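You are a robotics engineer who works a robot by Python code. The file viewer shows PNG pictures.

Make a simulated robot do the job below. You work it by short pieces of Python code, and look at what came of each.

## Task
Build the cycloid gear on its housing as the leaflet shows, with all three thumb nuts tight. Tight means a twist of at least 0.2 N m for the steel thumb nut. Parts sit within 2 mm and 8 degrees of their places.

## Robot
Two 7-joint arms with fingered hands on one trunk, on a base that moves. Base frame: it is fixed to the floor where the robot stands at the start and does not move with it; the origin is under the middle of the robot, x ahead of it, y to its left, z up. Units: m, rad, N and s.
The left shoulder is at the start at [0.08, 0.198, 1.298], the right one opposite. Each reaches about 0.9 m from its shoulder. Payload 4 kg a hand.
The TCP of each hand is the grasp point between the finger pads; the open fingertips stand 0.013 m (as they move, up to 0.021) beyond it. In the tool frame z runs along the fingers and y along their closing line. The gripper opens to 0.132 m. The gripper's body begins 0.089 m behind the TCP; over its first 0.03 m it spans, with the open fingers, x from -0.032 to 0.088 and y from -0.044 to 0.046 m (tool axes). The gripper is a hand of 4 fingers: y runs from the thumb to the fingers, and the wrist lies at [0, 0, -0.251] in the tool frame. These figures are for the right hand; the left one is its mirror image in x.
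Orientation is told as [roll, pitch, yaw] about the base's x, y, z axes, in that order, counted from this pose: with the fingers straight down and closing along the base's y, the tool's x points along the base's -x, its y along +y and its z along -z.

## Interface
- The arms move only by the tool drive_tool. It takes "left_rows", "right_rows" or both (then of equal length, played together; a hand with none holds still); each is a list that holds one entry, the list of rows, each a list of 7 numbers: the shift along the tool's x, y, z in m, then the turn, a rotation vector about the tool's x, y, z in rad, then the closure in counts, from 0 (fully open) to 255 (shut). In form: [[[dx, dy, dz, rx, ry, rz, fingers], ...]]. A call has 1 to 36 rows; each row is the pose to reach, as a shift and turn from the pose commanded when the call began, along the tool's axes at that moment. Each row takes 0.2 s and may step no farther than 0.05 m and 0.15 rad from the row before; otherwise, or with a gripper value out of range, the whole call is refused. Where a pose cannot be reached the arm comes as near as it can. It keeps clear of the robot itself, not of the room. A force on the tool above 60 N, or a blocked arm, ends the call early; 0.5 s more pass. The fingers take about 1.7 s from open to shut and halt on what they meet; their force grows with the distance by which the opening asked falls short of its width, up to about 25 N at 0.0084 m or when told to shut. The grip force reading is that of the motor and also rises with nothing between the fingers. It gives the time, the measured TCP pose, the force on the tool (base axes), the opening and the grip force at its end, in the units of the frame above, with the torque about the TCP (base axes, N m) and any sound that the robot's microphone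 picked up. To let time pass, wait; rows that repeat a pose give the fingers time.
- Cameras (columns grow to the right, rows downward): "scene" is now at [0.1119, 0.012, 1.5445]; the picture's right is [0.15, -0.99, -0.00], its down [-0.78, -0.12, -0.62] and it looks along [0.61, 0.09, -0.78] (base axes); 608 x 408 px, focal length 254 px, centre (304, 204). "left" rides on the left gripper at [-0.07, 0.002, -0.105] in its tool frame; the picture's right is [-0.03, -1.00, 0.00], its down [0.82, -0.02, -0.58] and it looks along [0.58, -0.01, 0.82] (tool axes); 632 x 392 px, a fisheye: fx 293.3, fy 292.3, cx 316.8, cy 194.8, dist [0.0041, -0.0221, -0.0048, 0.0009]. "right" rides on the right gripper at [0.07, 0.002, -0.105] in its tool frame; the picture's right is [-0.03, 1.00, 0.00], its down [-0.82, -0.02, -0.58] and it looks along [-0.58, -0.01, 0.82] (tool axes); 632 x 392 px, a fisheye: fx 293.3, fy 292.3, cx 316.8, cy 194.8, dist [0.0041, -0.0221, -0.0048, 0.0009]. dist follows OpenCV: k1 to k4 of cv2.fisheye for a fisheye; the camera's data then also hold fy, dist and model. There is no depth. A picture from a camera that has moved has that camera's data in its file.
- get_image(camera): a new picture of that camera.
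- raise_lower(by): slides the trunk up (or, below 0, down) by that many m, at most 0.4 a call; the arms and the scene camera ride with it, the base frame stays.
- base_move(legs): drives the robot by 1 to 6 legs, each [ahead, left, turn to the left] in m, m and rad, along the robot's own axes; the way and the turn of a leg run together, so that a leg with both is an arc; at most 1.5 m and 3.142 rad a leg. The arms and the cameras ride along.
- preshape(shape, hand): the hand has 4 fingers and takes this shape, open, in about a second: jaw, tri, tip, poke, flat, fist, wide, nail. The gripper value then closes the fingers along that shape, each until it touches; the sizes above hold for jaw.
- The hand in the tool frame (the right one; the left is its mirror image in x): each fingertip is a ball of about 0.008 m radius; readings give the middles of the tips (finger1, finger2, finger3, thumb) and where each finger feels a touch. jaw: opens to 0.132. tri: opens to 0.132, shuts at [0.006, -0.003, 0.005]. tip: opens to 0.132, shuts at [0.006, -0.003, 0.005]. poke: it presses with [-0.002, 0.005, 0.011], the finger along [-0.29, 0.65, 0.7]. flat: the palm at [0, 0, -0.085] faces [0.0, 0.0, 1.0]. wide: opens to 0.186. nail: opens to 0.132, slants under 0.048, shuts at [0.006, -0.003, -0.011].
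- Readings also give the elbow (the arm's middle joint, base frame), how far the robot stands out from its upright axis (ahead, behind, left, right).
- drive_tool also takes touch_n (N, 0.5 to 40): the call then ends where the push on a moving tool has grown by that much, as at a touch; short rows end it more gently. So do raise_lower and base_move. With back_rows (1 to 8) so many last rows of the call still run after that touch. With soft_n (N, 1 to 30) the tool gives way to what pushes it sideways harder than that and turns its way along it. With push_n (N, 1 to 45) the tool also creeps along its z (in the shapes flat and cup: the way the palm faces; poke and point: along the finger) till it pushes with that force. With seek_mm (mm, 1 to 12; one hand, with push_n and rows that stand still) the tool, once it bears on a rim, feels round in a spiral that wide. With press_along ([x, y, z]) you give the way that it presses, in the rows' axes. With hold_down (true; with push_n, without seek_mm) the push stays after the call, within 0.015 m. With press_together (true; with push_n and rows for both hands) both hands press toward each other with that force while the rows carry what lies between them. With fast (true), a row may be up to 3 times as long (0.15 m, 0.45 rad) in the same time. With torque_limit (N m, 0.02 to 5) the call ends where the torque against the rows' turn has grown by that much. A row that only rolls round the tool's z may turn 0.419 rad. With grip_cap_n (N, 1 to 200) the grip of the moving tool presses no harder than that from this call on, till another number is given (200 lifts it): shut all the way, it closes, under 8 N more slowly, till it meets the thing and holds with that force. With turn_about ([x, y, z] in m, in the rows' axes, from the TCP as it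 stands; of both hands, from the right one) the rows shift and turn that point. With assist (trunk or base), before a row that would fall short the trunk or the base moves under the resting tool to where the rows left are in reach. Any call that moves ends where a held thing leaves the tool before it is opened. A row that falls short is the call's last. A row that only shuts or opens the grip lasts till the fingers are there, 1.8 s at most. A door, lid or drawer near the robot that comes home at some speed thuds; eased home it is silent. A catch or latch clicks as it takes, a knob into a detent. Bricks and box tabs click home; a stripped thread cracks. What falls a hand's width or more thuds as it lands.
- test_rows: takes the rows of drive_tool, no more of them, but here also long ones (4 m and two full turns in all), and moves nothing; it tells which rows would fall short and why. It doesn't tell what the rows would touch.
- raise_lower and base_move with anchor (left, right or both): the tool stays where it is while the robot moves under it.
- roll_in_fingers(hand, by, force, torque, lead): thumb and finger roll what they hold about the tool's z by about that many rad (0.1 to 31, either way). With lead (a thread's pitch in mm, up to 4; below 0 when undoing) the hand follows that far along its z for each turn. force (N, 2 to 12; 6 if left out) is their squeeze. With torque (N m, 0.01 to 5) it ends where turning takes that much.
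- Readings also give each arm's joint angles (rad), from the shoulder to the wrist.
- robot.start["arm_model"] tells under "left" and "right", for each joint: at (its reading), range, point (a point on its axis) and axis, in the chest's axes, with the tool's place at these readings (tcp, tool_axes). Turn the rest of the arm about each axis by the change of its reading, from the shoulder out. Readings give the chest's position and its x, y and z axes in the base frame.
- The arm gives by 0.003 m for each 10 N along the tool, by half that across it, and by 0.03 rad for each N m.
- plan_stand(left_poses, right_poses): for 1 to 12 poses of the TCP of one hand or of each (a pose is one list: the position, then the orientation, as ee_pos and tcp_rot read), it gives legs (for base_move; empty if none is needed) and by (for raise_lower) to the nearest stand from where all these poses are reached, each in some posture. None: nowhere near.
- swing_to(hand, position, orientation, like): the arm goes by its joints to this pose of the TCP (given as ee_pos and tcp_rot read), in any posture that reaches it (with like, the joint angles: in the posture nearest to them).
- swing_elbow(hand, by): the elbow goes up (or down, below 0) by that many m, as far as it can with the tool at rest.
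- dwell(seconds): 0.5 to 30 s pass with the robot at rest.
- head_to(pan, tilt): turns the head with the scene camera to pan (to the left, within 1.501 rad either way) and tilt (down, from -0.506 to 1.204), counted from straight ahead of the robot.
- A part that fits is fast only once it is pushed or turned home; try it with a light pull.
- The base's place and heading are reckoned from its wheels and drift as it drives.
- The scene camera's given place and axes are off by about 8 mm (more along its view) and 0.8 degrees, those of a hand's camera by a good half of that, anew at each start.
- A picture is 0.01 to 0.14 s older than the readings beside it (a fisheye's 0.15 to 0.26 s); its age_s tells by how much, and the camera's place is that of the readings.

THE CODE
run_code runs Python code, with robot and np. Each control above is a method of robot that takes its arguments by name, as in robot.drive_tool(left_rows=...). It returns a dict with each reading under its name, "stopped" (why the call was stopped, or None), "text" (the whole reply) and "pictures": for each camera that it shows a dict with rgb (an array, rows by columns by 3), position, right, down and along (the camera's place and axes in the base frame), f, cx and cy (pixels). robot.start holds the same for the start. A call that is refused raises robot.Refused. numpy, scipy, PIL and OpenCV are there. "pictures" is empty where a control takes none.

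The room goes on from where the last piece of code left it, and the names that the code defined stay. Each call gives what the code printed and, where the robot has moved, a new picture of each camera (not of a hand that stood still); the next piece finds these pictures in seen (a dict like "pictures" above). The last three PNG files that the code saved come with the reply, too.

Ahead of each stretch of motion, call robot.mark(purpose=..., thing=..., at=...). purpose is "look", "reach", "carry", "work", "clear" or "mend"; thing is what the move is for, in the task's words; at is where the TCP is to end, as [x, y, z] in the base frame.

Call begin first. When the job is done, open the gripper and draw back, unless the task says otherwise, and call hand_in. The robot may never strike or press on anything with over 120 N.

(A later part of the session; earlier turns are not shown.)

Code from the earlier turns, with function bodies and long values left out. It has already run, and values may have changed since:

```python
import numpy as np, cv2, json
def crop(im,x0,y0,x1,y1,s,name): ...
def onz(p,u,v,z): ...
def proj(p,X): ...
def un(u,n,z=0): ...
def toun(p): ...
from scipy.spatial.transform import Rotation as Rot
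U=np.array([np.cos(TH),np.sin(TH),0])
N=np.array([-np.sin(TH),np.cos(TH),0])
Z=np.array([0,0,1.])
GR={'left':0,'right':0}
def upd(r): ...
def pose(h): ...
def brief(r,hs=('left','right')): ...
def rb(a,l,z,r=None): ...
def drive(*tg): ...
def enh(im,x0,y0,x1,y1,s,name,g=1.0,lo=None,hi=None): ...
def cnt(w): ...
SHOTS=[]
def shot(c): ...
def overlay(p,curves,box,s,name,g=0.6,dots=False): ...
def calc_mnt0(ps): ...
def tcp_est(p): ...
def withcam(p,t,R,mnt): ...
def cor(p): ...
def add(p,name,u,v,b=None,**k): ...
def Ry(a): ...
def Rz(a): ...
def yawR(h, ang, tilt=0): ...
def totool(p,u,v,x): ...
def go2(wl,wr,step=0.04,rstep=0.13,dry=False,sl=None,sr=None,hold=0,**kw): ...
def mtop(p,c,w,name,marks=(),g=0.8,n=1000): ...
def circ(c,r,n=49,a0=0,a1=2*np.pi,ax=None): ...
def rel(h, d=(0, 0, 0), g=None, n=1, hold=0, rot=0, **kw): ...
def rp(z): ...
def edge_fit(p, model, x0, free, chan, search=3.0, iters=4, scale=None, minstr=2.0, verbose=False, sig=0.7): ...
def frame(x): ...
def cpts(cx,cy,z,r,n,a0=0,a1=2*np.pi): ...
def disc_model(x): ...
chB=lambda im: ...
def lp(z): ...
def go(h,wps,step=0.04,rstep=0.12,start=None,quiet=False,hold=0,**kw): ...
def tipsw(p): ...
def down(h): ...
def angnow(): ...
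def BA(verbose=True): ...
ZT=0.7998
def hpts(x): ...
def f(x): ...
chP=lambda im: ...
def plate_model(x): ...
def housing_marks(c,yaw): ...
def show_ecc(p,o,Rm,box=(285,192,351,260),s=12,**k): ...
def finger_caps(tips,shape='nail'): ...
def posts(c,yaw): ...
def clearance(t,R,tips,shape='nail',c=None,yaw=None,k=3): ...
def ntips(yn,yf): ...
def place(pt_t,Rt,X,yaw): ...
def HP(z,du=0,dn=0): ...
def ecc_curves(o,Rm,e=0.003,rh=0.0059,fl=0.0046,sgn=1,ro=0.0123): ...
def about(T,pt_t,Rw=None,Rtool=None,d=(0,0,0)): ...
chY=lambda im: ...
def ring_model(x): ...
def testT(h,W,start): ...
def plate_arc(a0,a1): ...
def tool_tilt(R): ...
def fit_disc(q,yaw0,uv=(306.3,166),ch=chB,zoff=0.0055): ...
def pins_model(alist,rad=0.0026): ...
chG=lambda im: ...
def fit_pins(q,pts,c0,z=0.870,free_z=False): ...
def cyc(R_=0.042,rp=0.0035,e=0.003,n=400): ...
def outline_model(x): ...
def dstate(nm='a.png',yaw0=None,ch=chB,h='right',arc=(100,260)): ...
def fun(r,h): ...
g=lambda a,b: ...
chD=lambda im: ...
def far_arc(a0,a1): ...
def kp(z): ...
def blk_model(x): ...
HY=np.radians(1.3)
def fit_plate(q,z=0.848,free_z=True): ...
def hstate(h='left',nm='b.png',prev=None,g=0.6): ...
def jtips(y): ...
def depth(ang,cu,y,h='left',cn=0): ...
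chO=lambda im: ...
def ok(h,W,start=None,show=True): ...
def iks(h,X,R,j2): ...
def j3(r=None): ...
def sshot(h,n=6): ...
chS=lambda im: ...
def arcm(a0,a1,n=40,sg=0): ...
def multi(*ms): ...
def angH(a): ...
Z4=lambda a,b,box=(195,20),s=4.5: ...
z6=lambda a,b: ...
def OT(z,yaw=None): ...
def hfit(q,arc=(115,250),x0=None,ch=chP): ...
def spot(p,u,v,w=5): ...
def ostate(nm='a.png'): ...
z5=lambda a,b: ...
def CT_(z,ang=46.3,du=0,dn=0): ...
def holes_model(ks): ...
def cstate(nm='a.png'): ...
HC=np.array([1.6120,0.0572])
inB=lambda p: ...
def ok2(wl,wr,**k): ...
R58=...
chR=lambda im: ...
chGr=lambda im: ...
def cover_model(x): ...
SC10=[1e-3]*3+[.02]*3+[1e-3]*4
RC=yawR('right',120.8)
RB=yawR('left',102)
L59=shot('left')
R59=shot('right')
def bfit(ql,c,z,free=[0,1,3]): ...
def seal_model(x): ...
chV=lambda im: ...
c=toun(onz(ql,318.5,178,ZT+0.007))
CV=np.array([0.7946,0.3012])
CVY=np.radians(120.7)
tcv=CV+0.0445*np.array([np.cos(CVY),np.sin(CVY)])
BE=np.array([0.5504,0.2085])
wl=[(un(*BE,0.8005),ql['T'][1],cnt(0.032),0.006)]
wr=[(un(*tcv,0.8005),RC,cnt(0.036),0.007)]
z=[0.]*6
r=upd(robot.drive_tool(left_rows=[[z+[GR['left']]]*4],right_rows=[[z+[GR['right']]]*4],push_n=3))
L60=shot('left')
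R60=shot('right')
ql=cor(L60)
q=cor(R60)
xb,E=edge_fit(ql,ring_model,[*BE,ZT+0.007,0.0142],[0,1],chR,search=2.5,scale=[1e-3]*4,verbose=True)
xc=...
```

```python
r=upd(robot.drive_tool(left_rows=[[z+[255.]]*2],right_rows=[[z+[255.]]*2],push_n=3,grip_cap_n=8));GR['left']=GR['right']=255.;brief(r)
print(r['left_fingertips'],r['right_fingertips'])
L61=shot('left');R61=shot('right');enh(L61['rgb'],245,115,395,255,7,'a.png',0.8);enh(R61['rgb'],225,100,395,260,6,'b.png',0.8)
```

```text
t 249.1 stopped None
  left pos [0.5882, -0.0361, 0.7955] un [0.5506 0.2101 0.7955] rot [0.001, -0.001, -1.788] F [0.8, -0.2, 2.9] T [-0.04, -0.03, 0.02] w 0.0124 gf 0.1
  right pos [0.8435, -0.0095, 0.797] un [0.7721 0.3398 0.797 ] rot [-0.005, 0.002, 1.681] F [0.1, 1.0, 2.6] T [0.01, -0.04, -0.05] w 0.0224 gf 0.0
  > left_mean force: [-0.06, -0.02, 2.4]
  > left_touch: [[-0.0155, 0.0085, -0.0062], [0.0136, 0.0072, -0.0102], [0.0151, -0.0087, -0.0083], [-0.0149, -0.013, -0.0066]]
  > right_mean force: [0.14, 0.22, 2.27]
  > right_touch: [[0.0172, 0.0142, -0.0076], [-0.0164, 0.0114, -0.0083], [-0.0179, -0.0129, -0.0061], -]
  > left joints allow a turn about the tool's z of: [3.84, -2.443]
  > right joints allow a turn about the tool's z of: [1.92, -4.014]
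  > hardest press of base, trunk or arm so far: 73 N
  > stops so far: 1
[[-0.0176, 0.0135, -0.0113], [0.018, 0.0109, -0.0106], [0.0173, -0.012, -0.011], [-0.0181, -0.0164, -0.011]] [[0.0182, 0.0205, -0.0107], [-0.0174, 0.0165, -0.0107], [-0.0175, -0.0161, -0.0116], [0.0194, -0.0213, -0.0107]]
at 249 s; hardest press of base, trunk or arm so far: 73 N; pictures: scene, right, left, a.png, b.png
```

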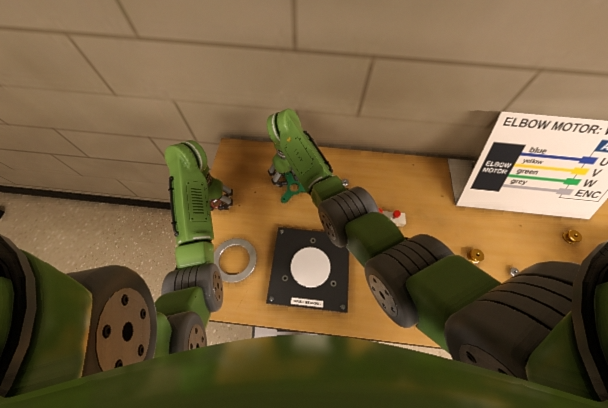

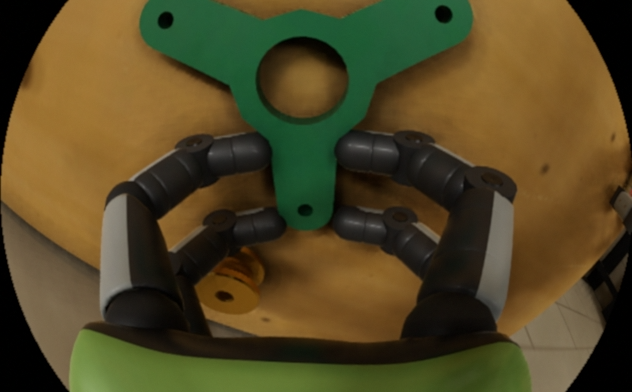

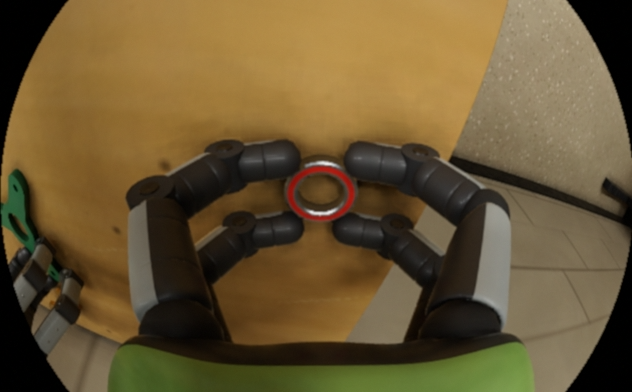

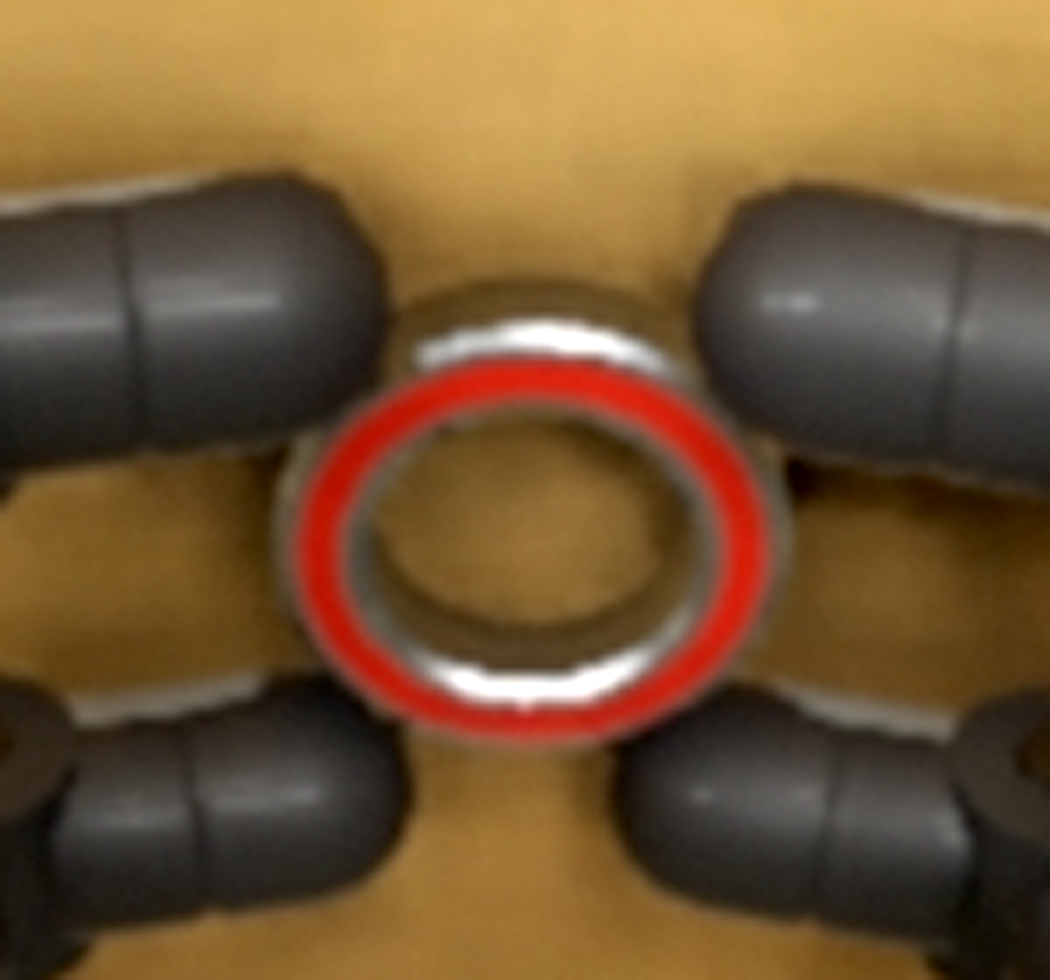

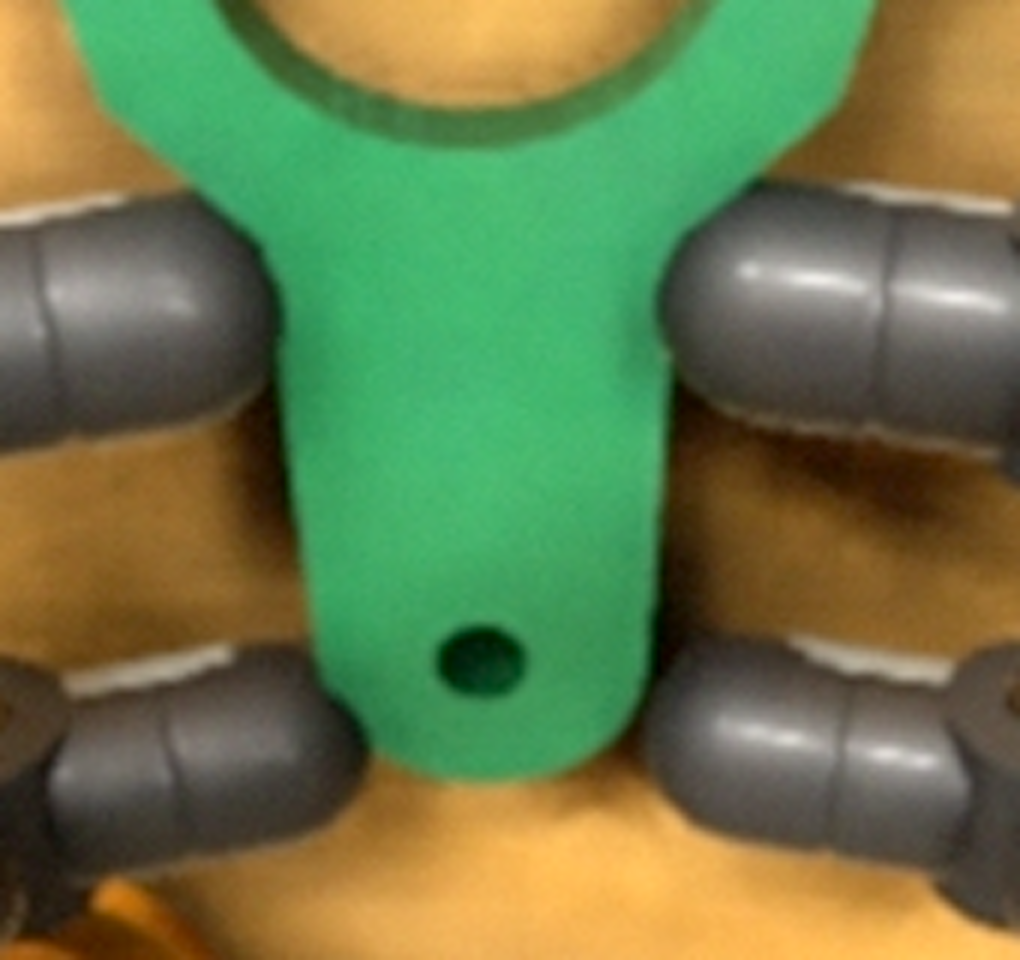

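```python
r=upd(robot.drive_tool(left_rows=[[z+[255.]]*4],right_rows=[[z+[255.]]*4],push_n=3,grip_cap_n=10));brief(r)
print(r['left_fingertips'],r['right_fingertips'])
L61=shot('left');R61=shot('right');enh(L61['rgb'],245,115,395,255,7,'a.png',0.8);enh(R61['rgb'],225,100,395,260,6,'b.png',0.8)
```

```text
t 250.4 stopped None
  left pos [0.5891, -0.0374, 0.7961] un [0.5519 0.2093 0.7961] rot [0.002, -0.001, -1.789] F [-0.8, -0.1, 0.5] T [0.02, -0.03, 0.0] w 0.0067 gf 7.8
  right pos [0.8434, -0.0094, 0.7965] un [0.772  0.3399 0.7965] rot [-0.005, -0.002, 1.683] F [-0.1, -1.1, 4.4] T [0.1, 0.03, -0.01] w 0.0199 gf 10.1
  > left_mean force: [-0.47, 0.19, 1.43]
  > left_touch: [[-0.0146, 0.0102, -0.0114], [0.0142, 0.0032, -0.0112], [0.0138, -0.0032, -0.0105], [-0.0144, -0.0106, -0.0113]]
  > right_mean force: [-0.29, -0.6, 2.72]
  > right_touch: [[0.0188, 0.0123, -0.0103], [-0.0149, 0.0113, -0.0051], [-0.0155, -0.0114, -0.0051], [0.0196, -0.0126, -0.0122]]
  > left joints allow a turn about the tool's z of: [3.84, -2.443]
  > right joints allow a turn about the tool's z of: [1.92, -4.014]
  > hardest press of base, trunk or arm so far: 73 N
  > stops so far: 1
[[-0.0172, 0.0139, -0.0115], [0.0179, 0.0074, -0.0124], [0.0185, -0.0058, -0.0119], [-0.0185, -0.0136, -0.0113]] [[0.0173, 0.0179, -0.0122], [-0.018, 0.0151, -0.0119], [-0.0175, -0.0144, -0.0109], [0.0186, -0.019, -0.0125]]
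at 250 s; hardest press of base, trunk or arm so far: 73 N; pictures: scene, right, left, a.png, b.png
```

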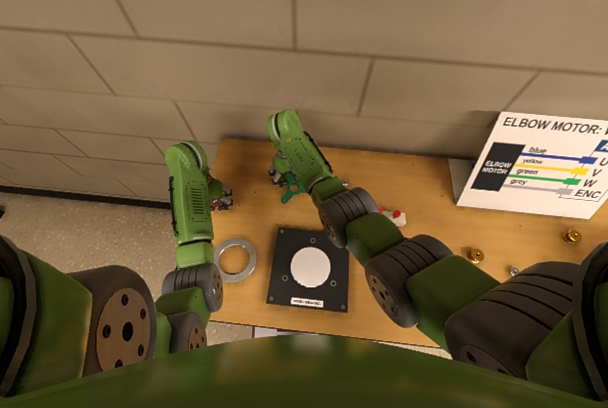

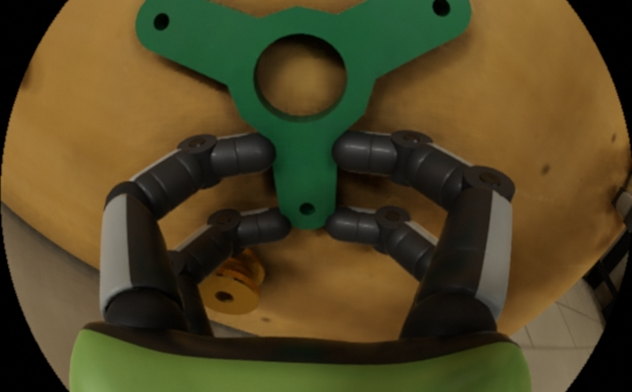

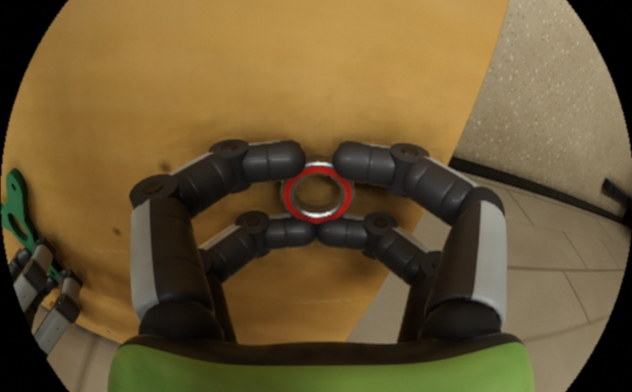

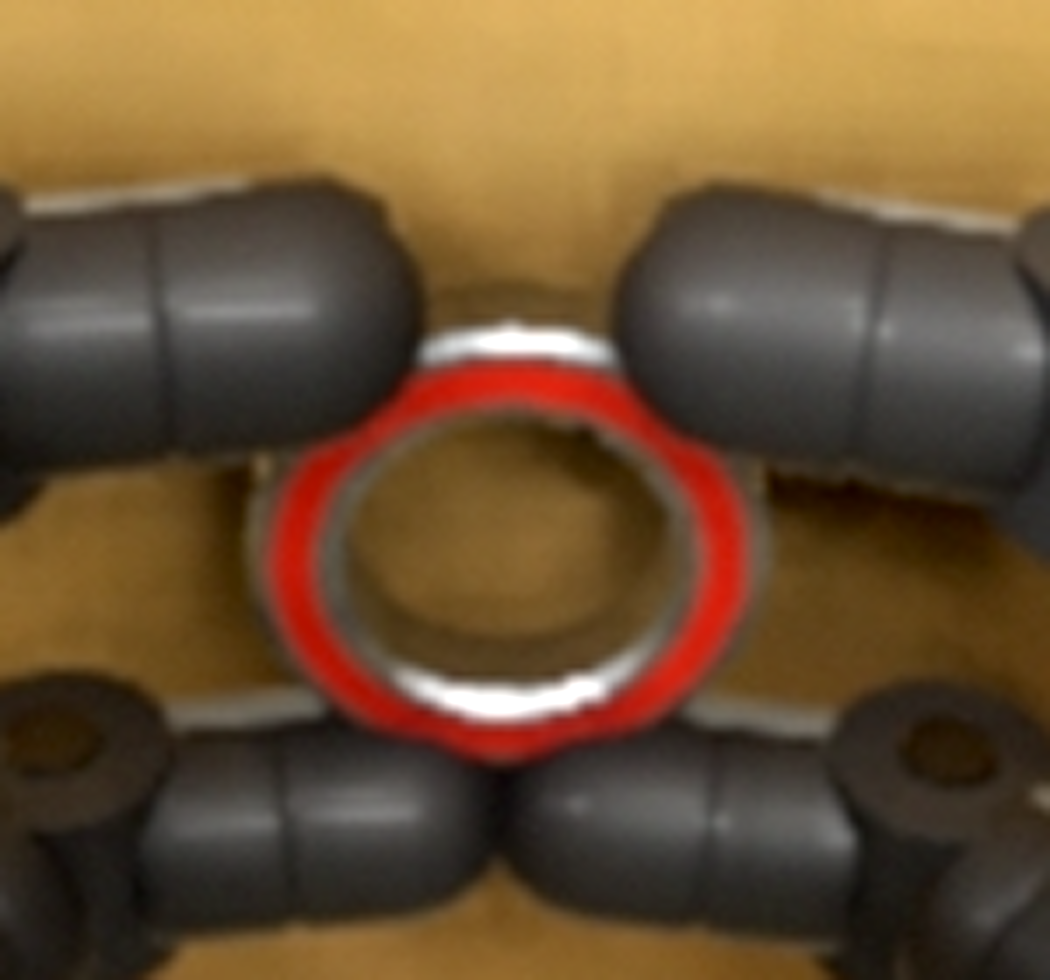

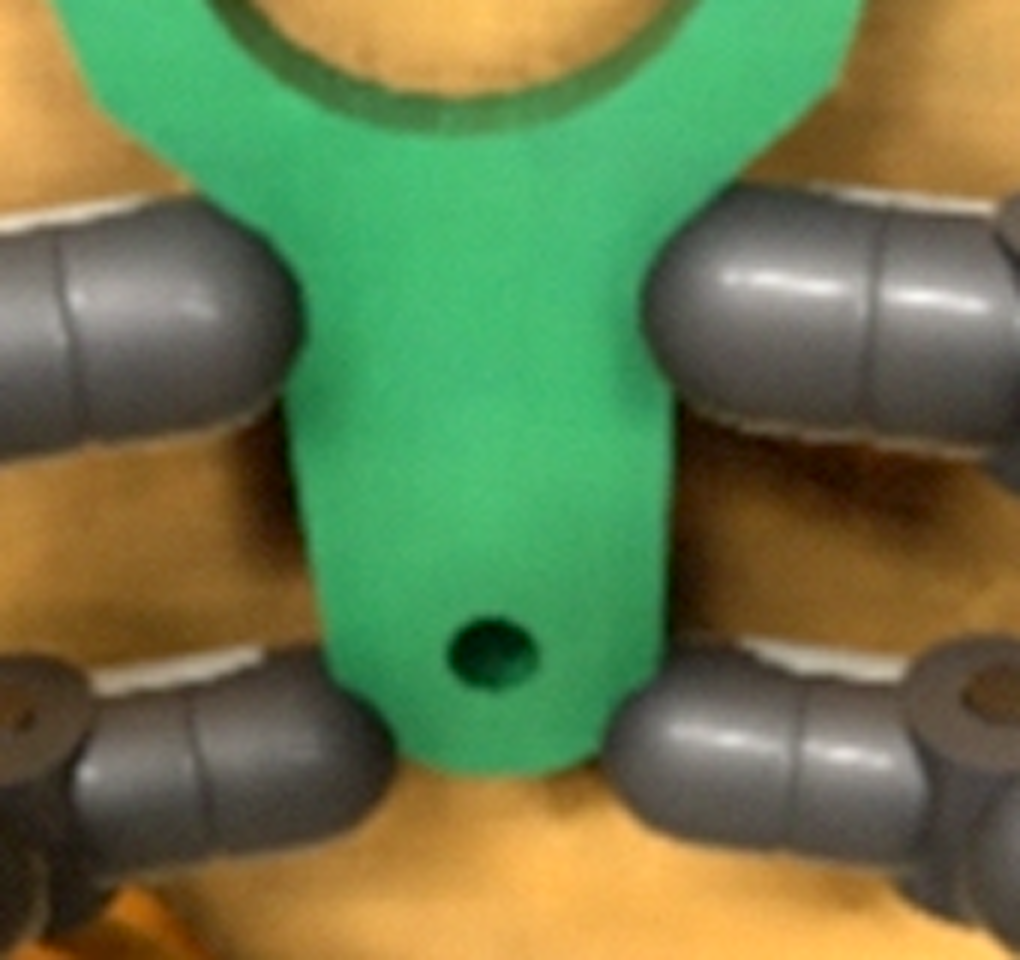

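```python
robot.mark(purpose='carry',thing='bearing and green cover',at=[float(v) for v in HP(0.925)])
tl,Rl_=pose('left');tr,Rr_=pose('right')
wl=[(tl+Z*0.016,Rl_,None,0.008),(tl+Z*0.045,Rl_,None,0.015)];wr=[(tr+Z*0.016,Rr_,None,0.008),(tr+Z*0.045,Rr_,None,0.015)]
r=go2(wl,wr,hold=2)
L62=shot('left');R62=shot('right');ql=cor(L62);q=cor(R62)
def bear_in_hand(ql,x0=(-0.0018,0,-0.0108),free=[0,1,2]):
    t,R=ql['T']
    def m(x):
        P,Q=cpts(0,0,0,0.0118,48);Rm=R@Rot.from_rotvec([x[3],x[4],0]).as_matrix();o=t+R@np.array(x[:3]);return o+P@Rm.T,o+Q@Rm.T,np.zeros(48)
    x,E=edge_fit(ql,m,[*x0,0,0],free,chR,search=2.5,scale=[1e-3]*3+[.02]*2,verbose=True);return x
def cover_in_hand(q,x0=(0.0452,-0.001,-0.010,0,0,0),free=[0,1,2,3,4,5],s=4):
    t,R=q['T']
    def m(x):
        A=[cpts(0.056*np.cos(a),0.056*np.sin(a),0,0.0033,20) for a in (np.pi,np.pi/3,-np.pi/3)]+[cpts(0,0,0,0.0162,48)]
        P=np.vstack([a[0] for a in A]);Q=np.vstack([a[1] for a in A]);Rm=R@Rot.from_rotvec([x[3],x[4],0]).as_matrix()@Rz(x[5]);o=t+R@np.array(x[:3]);return o+P@Rm.T,o+Q@Rm.T,np.zeros(len(P))
    x,E=edge_fit(q,m,x0,free,chV,search=s,scale=[1e-3]*3+[.02]*3,verbose=True);return x,m
print(bear_in_hand(cor(L61)),bear_in_hand(ql))
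xa,_=cover_in_hand(cor(R61),(0.0455,-0.001,-0.010,0,0,-0.02),s=5);xk,m=cover_in_hand(q,xa,s=5);print(xa,xk)
overlay(q,[proj(q,m(xk)[0])],(130,0,480,245),3.3,'b.png',dots=True)
```

```text
t 251.8 stopped None
  left pos [0.5894, -0.0368, 0.8409] un [0.552  0.21   0.8409] rot [0.002, -0.001, -1.788] F [0.5, -0.3, -0.9] T [-0.02, 0.0, -0.02] w 0.0068 gf 6.6
  right pos [0.843, -0.0094, 0.8397] un [0.7716 0.3397 0.8397] rot [-0.006, 0.002, 1.682] F [0.2, 0.2, -0.9] T [0.02, 0.0, -0.01] w 0.0193 gf 9.3
  > left_mean force: [-0.34, 0.34, 0.29]
  > left_touch: [[-0.0137, 0.01, -0.0107], [0.0142, 0.0048, -0.0109], [0.0141, -0.0045, -0.0114], [-0.014, -0.0094, -0.0115]]
  > right_mean force: [-0.05, -0.33, -0.61]
  > right_touch: [[0.0186, 0.013, -0.0122], [-0.0133, 0.0097, -0.006], [-0.0145, -0.009, -0.0069], [0.0185, -0.0124, -0.011]]
  > left joints allow a turn about the tool's z of: [3.665, -2.618]
  > right joints allow a turn about the tool's z of: [2.094, -4.014]
  > hardest press of base, trunk or arm so far: 73 N
  > stops so far: 1
n 48 / 48 med 0.122
n 48 / 48 med 0.135
[-0.0013  0.0006 -0.0123  0.      0.    ] [-0.0012  0.0005 -0.0118  0.      0.    ]
n 101 / 108 med 0.117
n 95 / 108 med 0.232
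[ 0.0454 -0.0009 -0.0101 -0.0185 -0.0016 -0.0062] [ 0.0455 -0.0011 -0.0097 -0.0263 -0.005  -0.0057]
at 252 s; hardest press of base, trunk or arm so far: 73 N; pictures: scene, right, left, b.png
```

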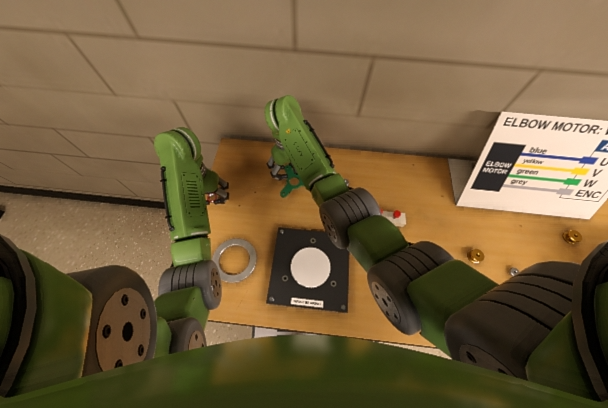

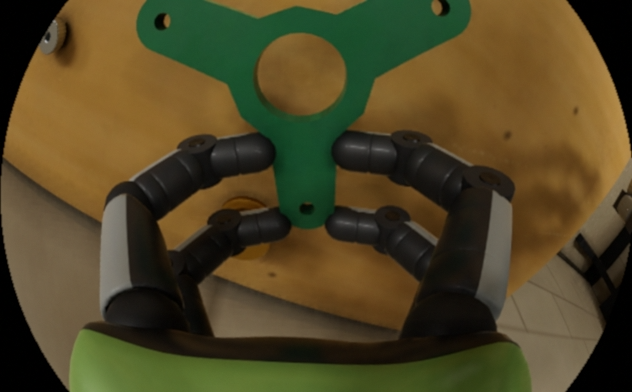

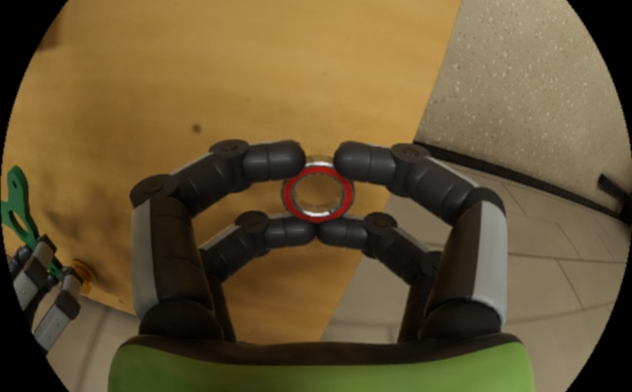

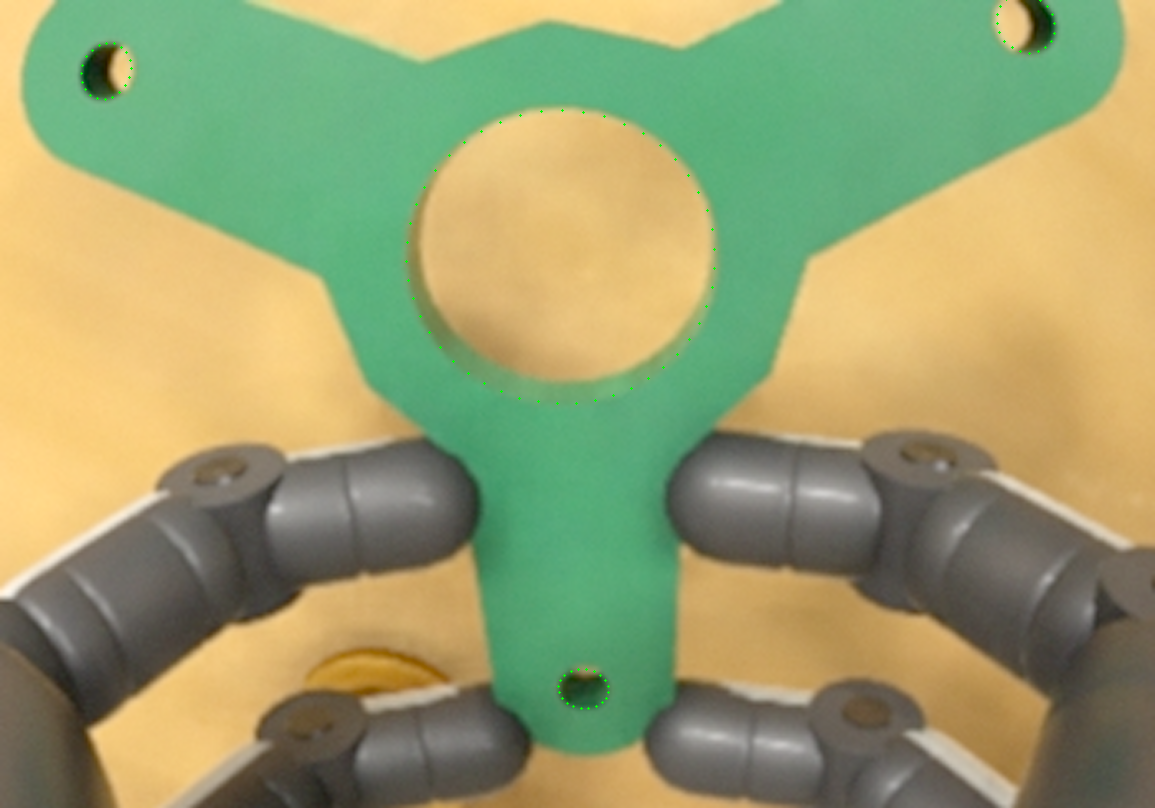

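```python
tl,Rl_=pose('left');tr,Rr_=pose('right')
wl=[(rb(0.47,0.24,0.885),yawR('left',angnow()+6),None),(rb(0.50,-0.02,0.93),yawR('left',angnow()+6),None)]
wr=[(rb(0.52,0.0,0.895),yawR('right',angnow()+22),None),(rb(0.43,-0.19,0.935),yawR('right',angnow()+14),None)]
if ok2(wl,wr):
    r=go2(wl,wr,step=0.04);j3()
    r=drive((1.30,-0.34,np.radians(-35)));j3()
    r=upd(robot.dwell(seconds=0.5))
    L63=shot('left');R63=shot('right');ql=cor(L63);q=cor(R63)
    print(bear_in_hand(ql),cover_in_hand(q,xk)[0])
    overlay(ql,[proj(ql,c) for c in housing_marks(HC,HY)],(205,10,435,240),4.5,'a.png',dots=True)
```

```text
9 every row is in reach
t 254.0 stopped stopped in row 9 (right hand): the held thing left the tool; the commanded pose is now the measured one
  left pos [0.8452, -0.082, 0.919] un [0.8036 0.2745 0.919 ] rot [-0.009, -0.005, -1.789] F [-0.2, 0.3, 0.5] T [0.01, 0.01, 0.01] w 0.006 gf 9.9
  right pos [0.9999, -0.1811, 0.9279] un [0.9854 0.2481 0.9279] rot [0.004, -0.007, 1.523] F [0.7, -0.6, -0.1] T [-0.02, 0.01, -0.02] w 0.0001 gf 3.0
  > left_touch: [[-0.0139, 0.01, -0.011], [0.014, 0.0047, -0.0104], [0.0135, -0.0031, -0.0109], [-0.0138, -0.0093, -0.0119]]
  > left joints allow a turn about the tool's z of: [4.363, -2.094]
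  > right joints allow a turn about the tool's z of: [2.793, -3.491]
  > hardest press of base, trunk or arm so far: 73 N
  > stops so far: 1
  > stopped in row 9 (right hand): the held thing left the tool; the commanded pose is now the measured one
  left [-0.4, 0.075, 0.768, 1.189, 1.916, 2.777, 0.846] j3 at [ 0.091  0.193 -0.167]
  right [-0.115, -0.415, 1.23, 1.211, 1.99, 2.71, 0.265] j3 at [ 0.012 -0.205 -0.154]
base [ 1.2982 -0.3414  0.    ] -0.6059359893082802
t 257.0 stopped None
  left pos [1.4533, -0.5694, 0.9207] un [1.5587 0.0818 0.9207] rot [-0.008, -0.003, -2.504] F [0.2, 0.7, 0.2] T [-0.01, -0.03, 0.02] w 0.0068 gf 6.8
  right pos [1.5062, -0.7432, 0.927] un [ 1.6787 -0.0546  0.927 ] rot [0.004, -0.007, 0.806] F [-0.1, -0.7, 0.1] T [0.03, -0.03, -0.01] w 0.0001 gf 10.0
  > left_touch: [[-0.0141, 0.0101, -0.0123], [0.0142, 0.0045, -0.012], [0.0144, -0.0038, -0.0111], [-0.014, -0.0099, -0.0106]]
  > hardest press of base, trunk or arm so far: 73 N
  > stops so far: 1
  left [-0.4, 0.07, 0.771, 1.189, 1.913, 2.779, 0.845] j3 at [ 0.09   0.193 -0.167]
  right [-0.115, -0.417, 1.23, 1.211, 1.99, 2.71, 0.264] j3 at [ 0.012 -0.205 -0.153]
n 48 / 48 med 0.147
n 15 / 108 med 0.174
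[-0.0005  0.0007 -0.0112  0.      0.    ] [ 0.049   0.003  -0.0324 -0.2686  0.2466  0.0748]
at 258 s; hardest press of base, trunk or arm so far: 73 N; pictures: scene, right, left, a.png
```

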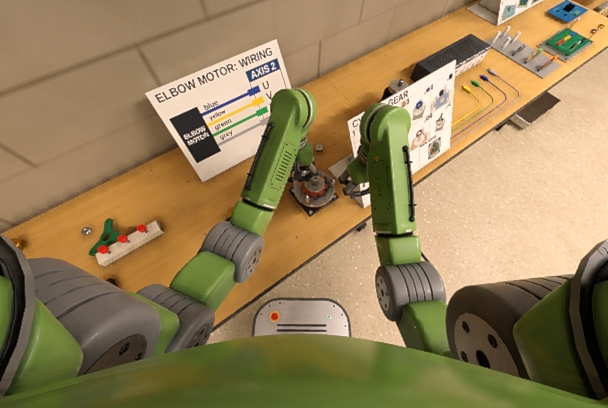

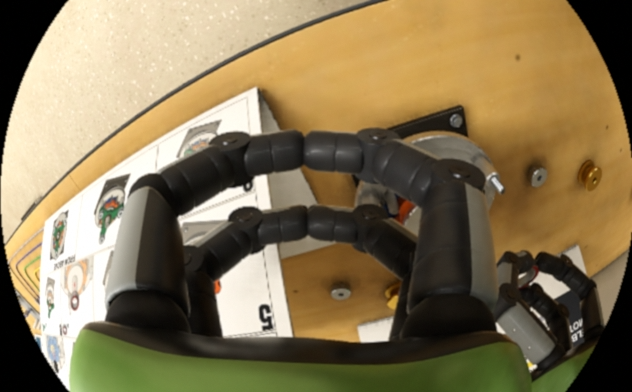

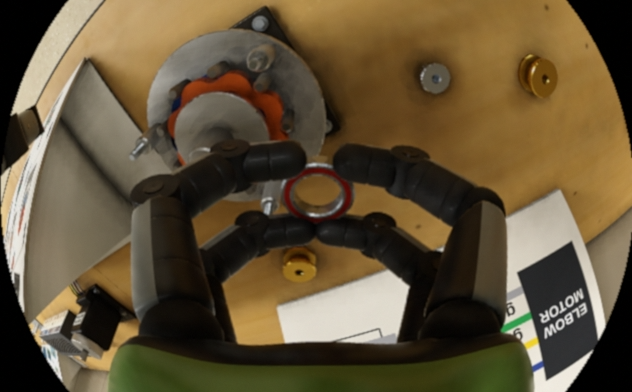

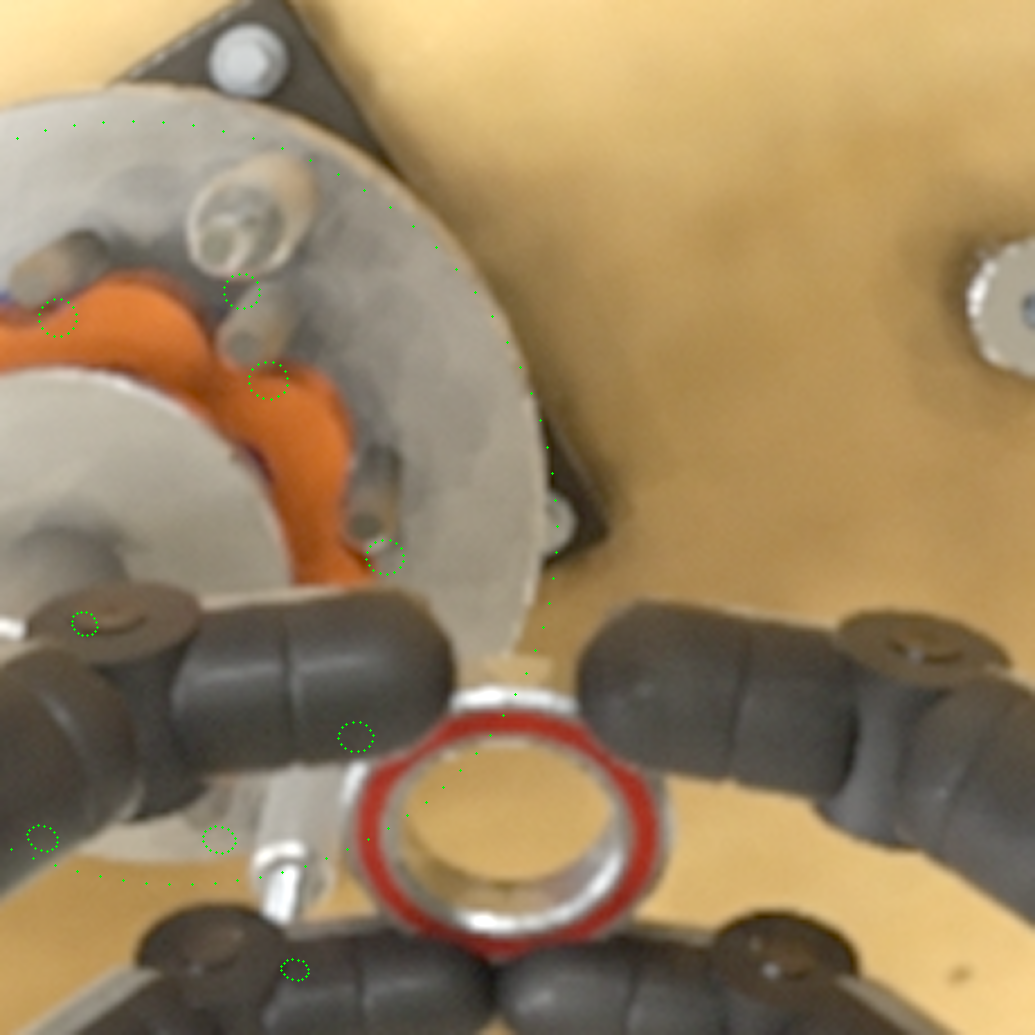

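```python
S63=shot('scene');crop(S63['rgb'],60,195,190,295,8,'a.png')
old=[p for p in SHOTS if p['hand']=='scene'][0]
sc=[p for p in SHOTS if p['hand']=='scene'];print(len(sc))
crop(sc[-3]['rgb'],60,195,190,295,8,'b.png')
x=hfit(ql,arc=(150,330),x0=[HC[0]-0.001,HC[1]-0.005,0.848,0.0656]);print(x)
overlay(ql,[proj(ql,c) for c in housing_marks(x[:2],HY)]+[proj(ql,circ(un(x[0],x[1],0.903),0.0099))],(120,10,350,240),4.5,'c.png',dots=True)
```

```text
3
n 87 / 90 med 0.378
[1.6115 0.0523 0.848  0.0656]
at 258 s; hardest press of base, trunk or arm so far: 73 N; pictures: a.png, b.png, c.png
```

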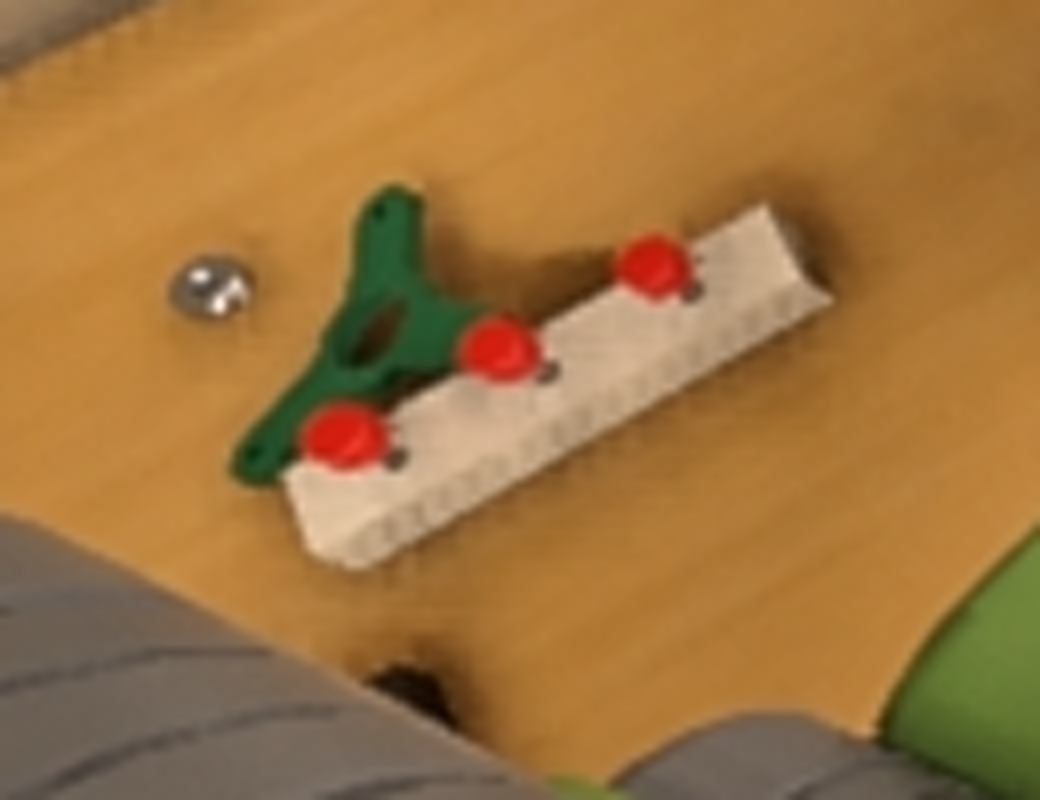

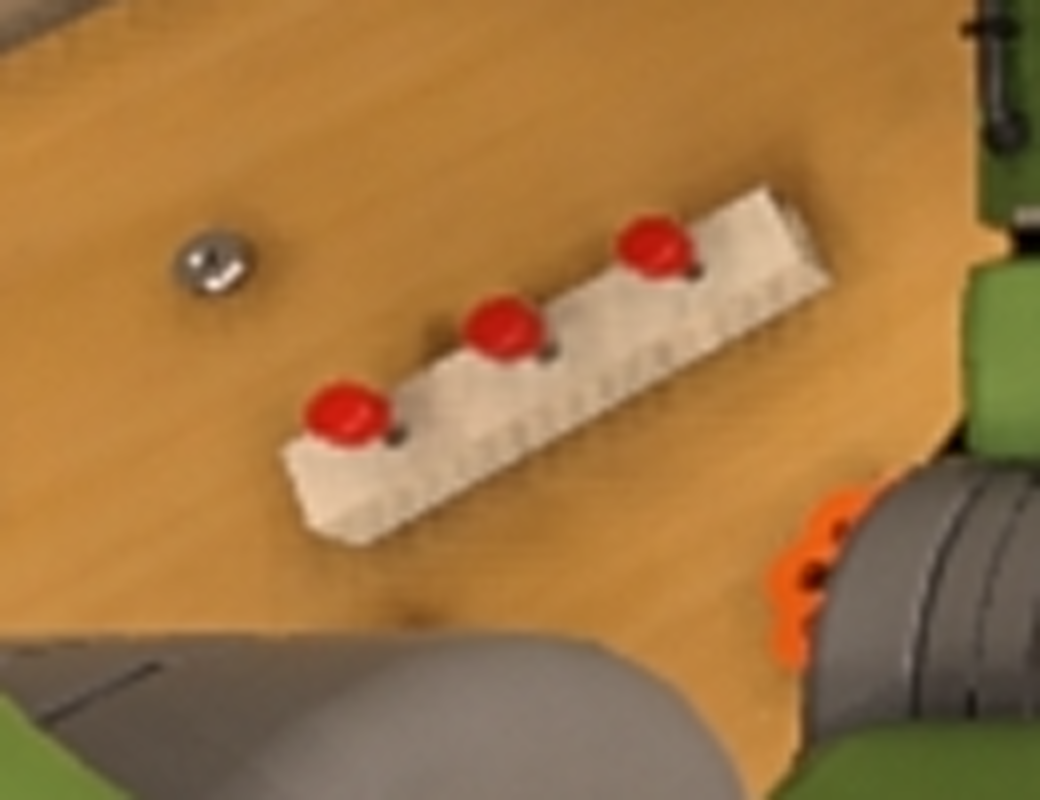

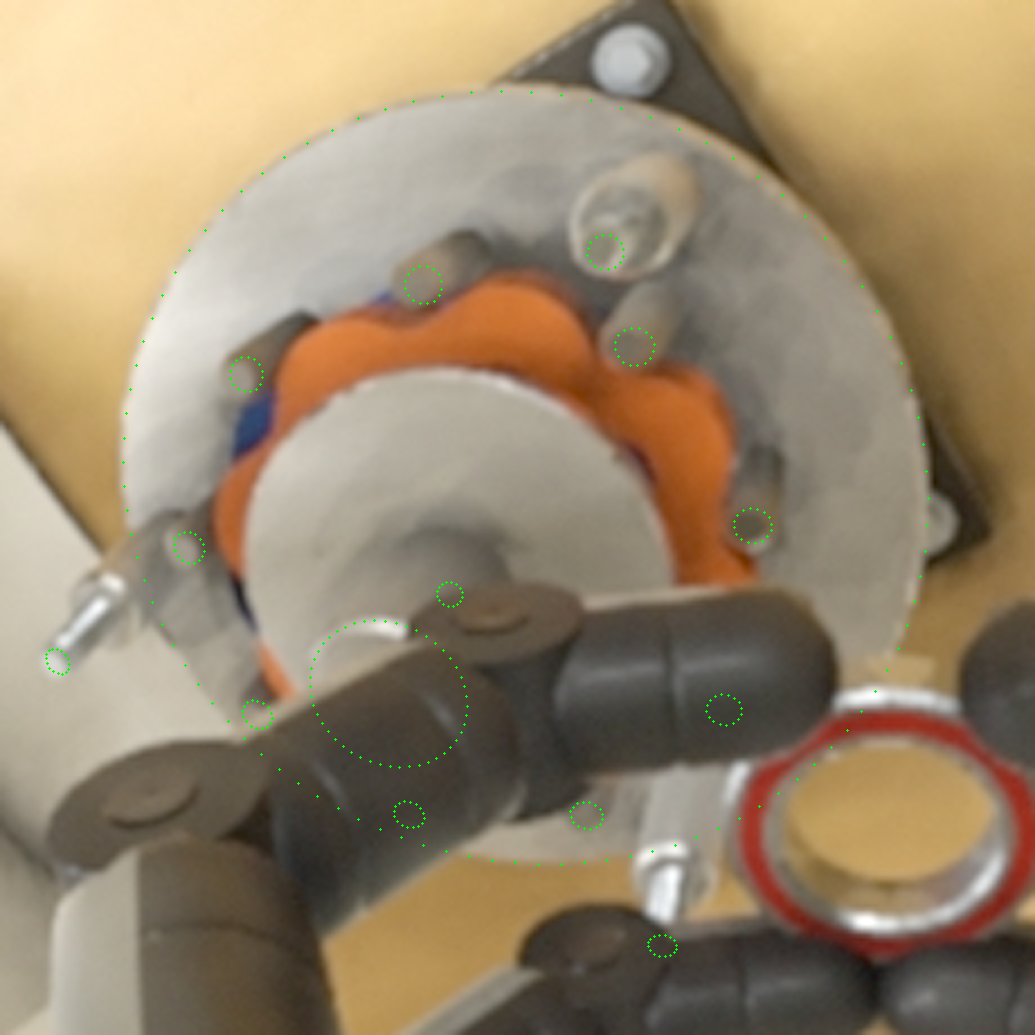

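```python
HC=np.array([1.6115,0.0523]);BJ=np.array([-0.0006,0.0006,-0.0043])
def BT(z,ang=61.3):
    R=yawR('left',ang);return HP(z)-R@BJ,R
W=[(*BT(0.917),None,0.025),(*BT(0.9075),None,0.006)]
a=ok('left',W+[(*BT(0.872),None)],ql['T'])
print(clearance(*BT(0.873),ntips(0.014,0.007),'nail'),clearance(*BT(0.873),ntips(0.021,0.021),'nail'))
if a:
    robot.mark(purpose='carry',thing='bearing',at=[float(v) for v in BT(0.873)[0]])
    r=go('left',W,start=ql['T'],hold=2)
    def bstate(nm='a.png'):
        p=shot('left');ql=cor(p);t,R=ql['T']
        x=hfit(ql,arc=(175,305),x0=[HC[0],HC[1],0.848,0.0656]);xb=bear_in_hand(ql,BJ+[0,0,-0.007])
        X=toun(t+R@(xb[:3]+[0,0,0.007]));print('housing',x,'in hand',xb[:3],'bottom',X,'rel',(X[:2]-x[:2])*1000)
        cur=[proj(ql,circ(un(x[0],x[1],0.903),0.0099)),proj(ql,circ(un(x[0],x[1],0.8725),0.0311,97))]+[proj(ql,c) for c in housing_marks(x[:2],HY)]
        overlay(ql,cur,(200,20,440,245),4.6,nm,dots=True);return p,ql,x
    L64,ql,x=bstate();enh(L64['rgb'],275,140,365,230,11,'b.png',0.8)
```

```text
6 every row is in reach
[(8.7, 'pin120'), (9.1, 'pin0'), (9.5, 'pin200')] [(5.8, 'pin120'), (6.2, 'pin0'), (7.8, 'pin200')]
t 259.7 stopped None
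  left pos [1.4876, -0.617, 0.9034] un [1.6096 0.0526 0.9034] rot [-0.001, 0.002, -2.496] F [0.5, -0.7, -1.2] T [0.0, 0.0, 0.02] w 0.0062 gf 7.4
  > left_mean force: [-0.31, 0.11, -0.26]
  > left_touch: [[-0.0141, 0.009, -0.0104], [0.0139, 0.005, -0.0104], [0.0142, -0.004, -0.0102], [-0.0137, -0.0096, -0.0113]]
  > right_mean force: [0.06, 0.33, -0.18]
  > left joints allow a turn about the tool's z of: [4.538, -2.094]
  > hardest press of base, trunk or arm so far: 73 N
  > stops so far: 1
n 85 / 90 med 0.253
n 48 / 48 med 0.141
housing [1.6107 0.0509 0.848  0.0656] in hand [-0.0003  0.0008 -0.0108] bottom [1.6105 0.0525 0.9071] rel [-0.223   1.6425]
at 260 s; hardest press of base, trunk or arm so far: 73 N; pictures: scene, left, a.png, b.png
```

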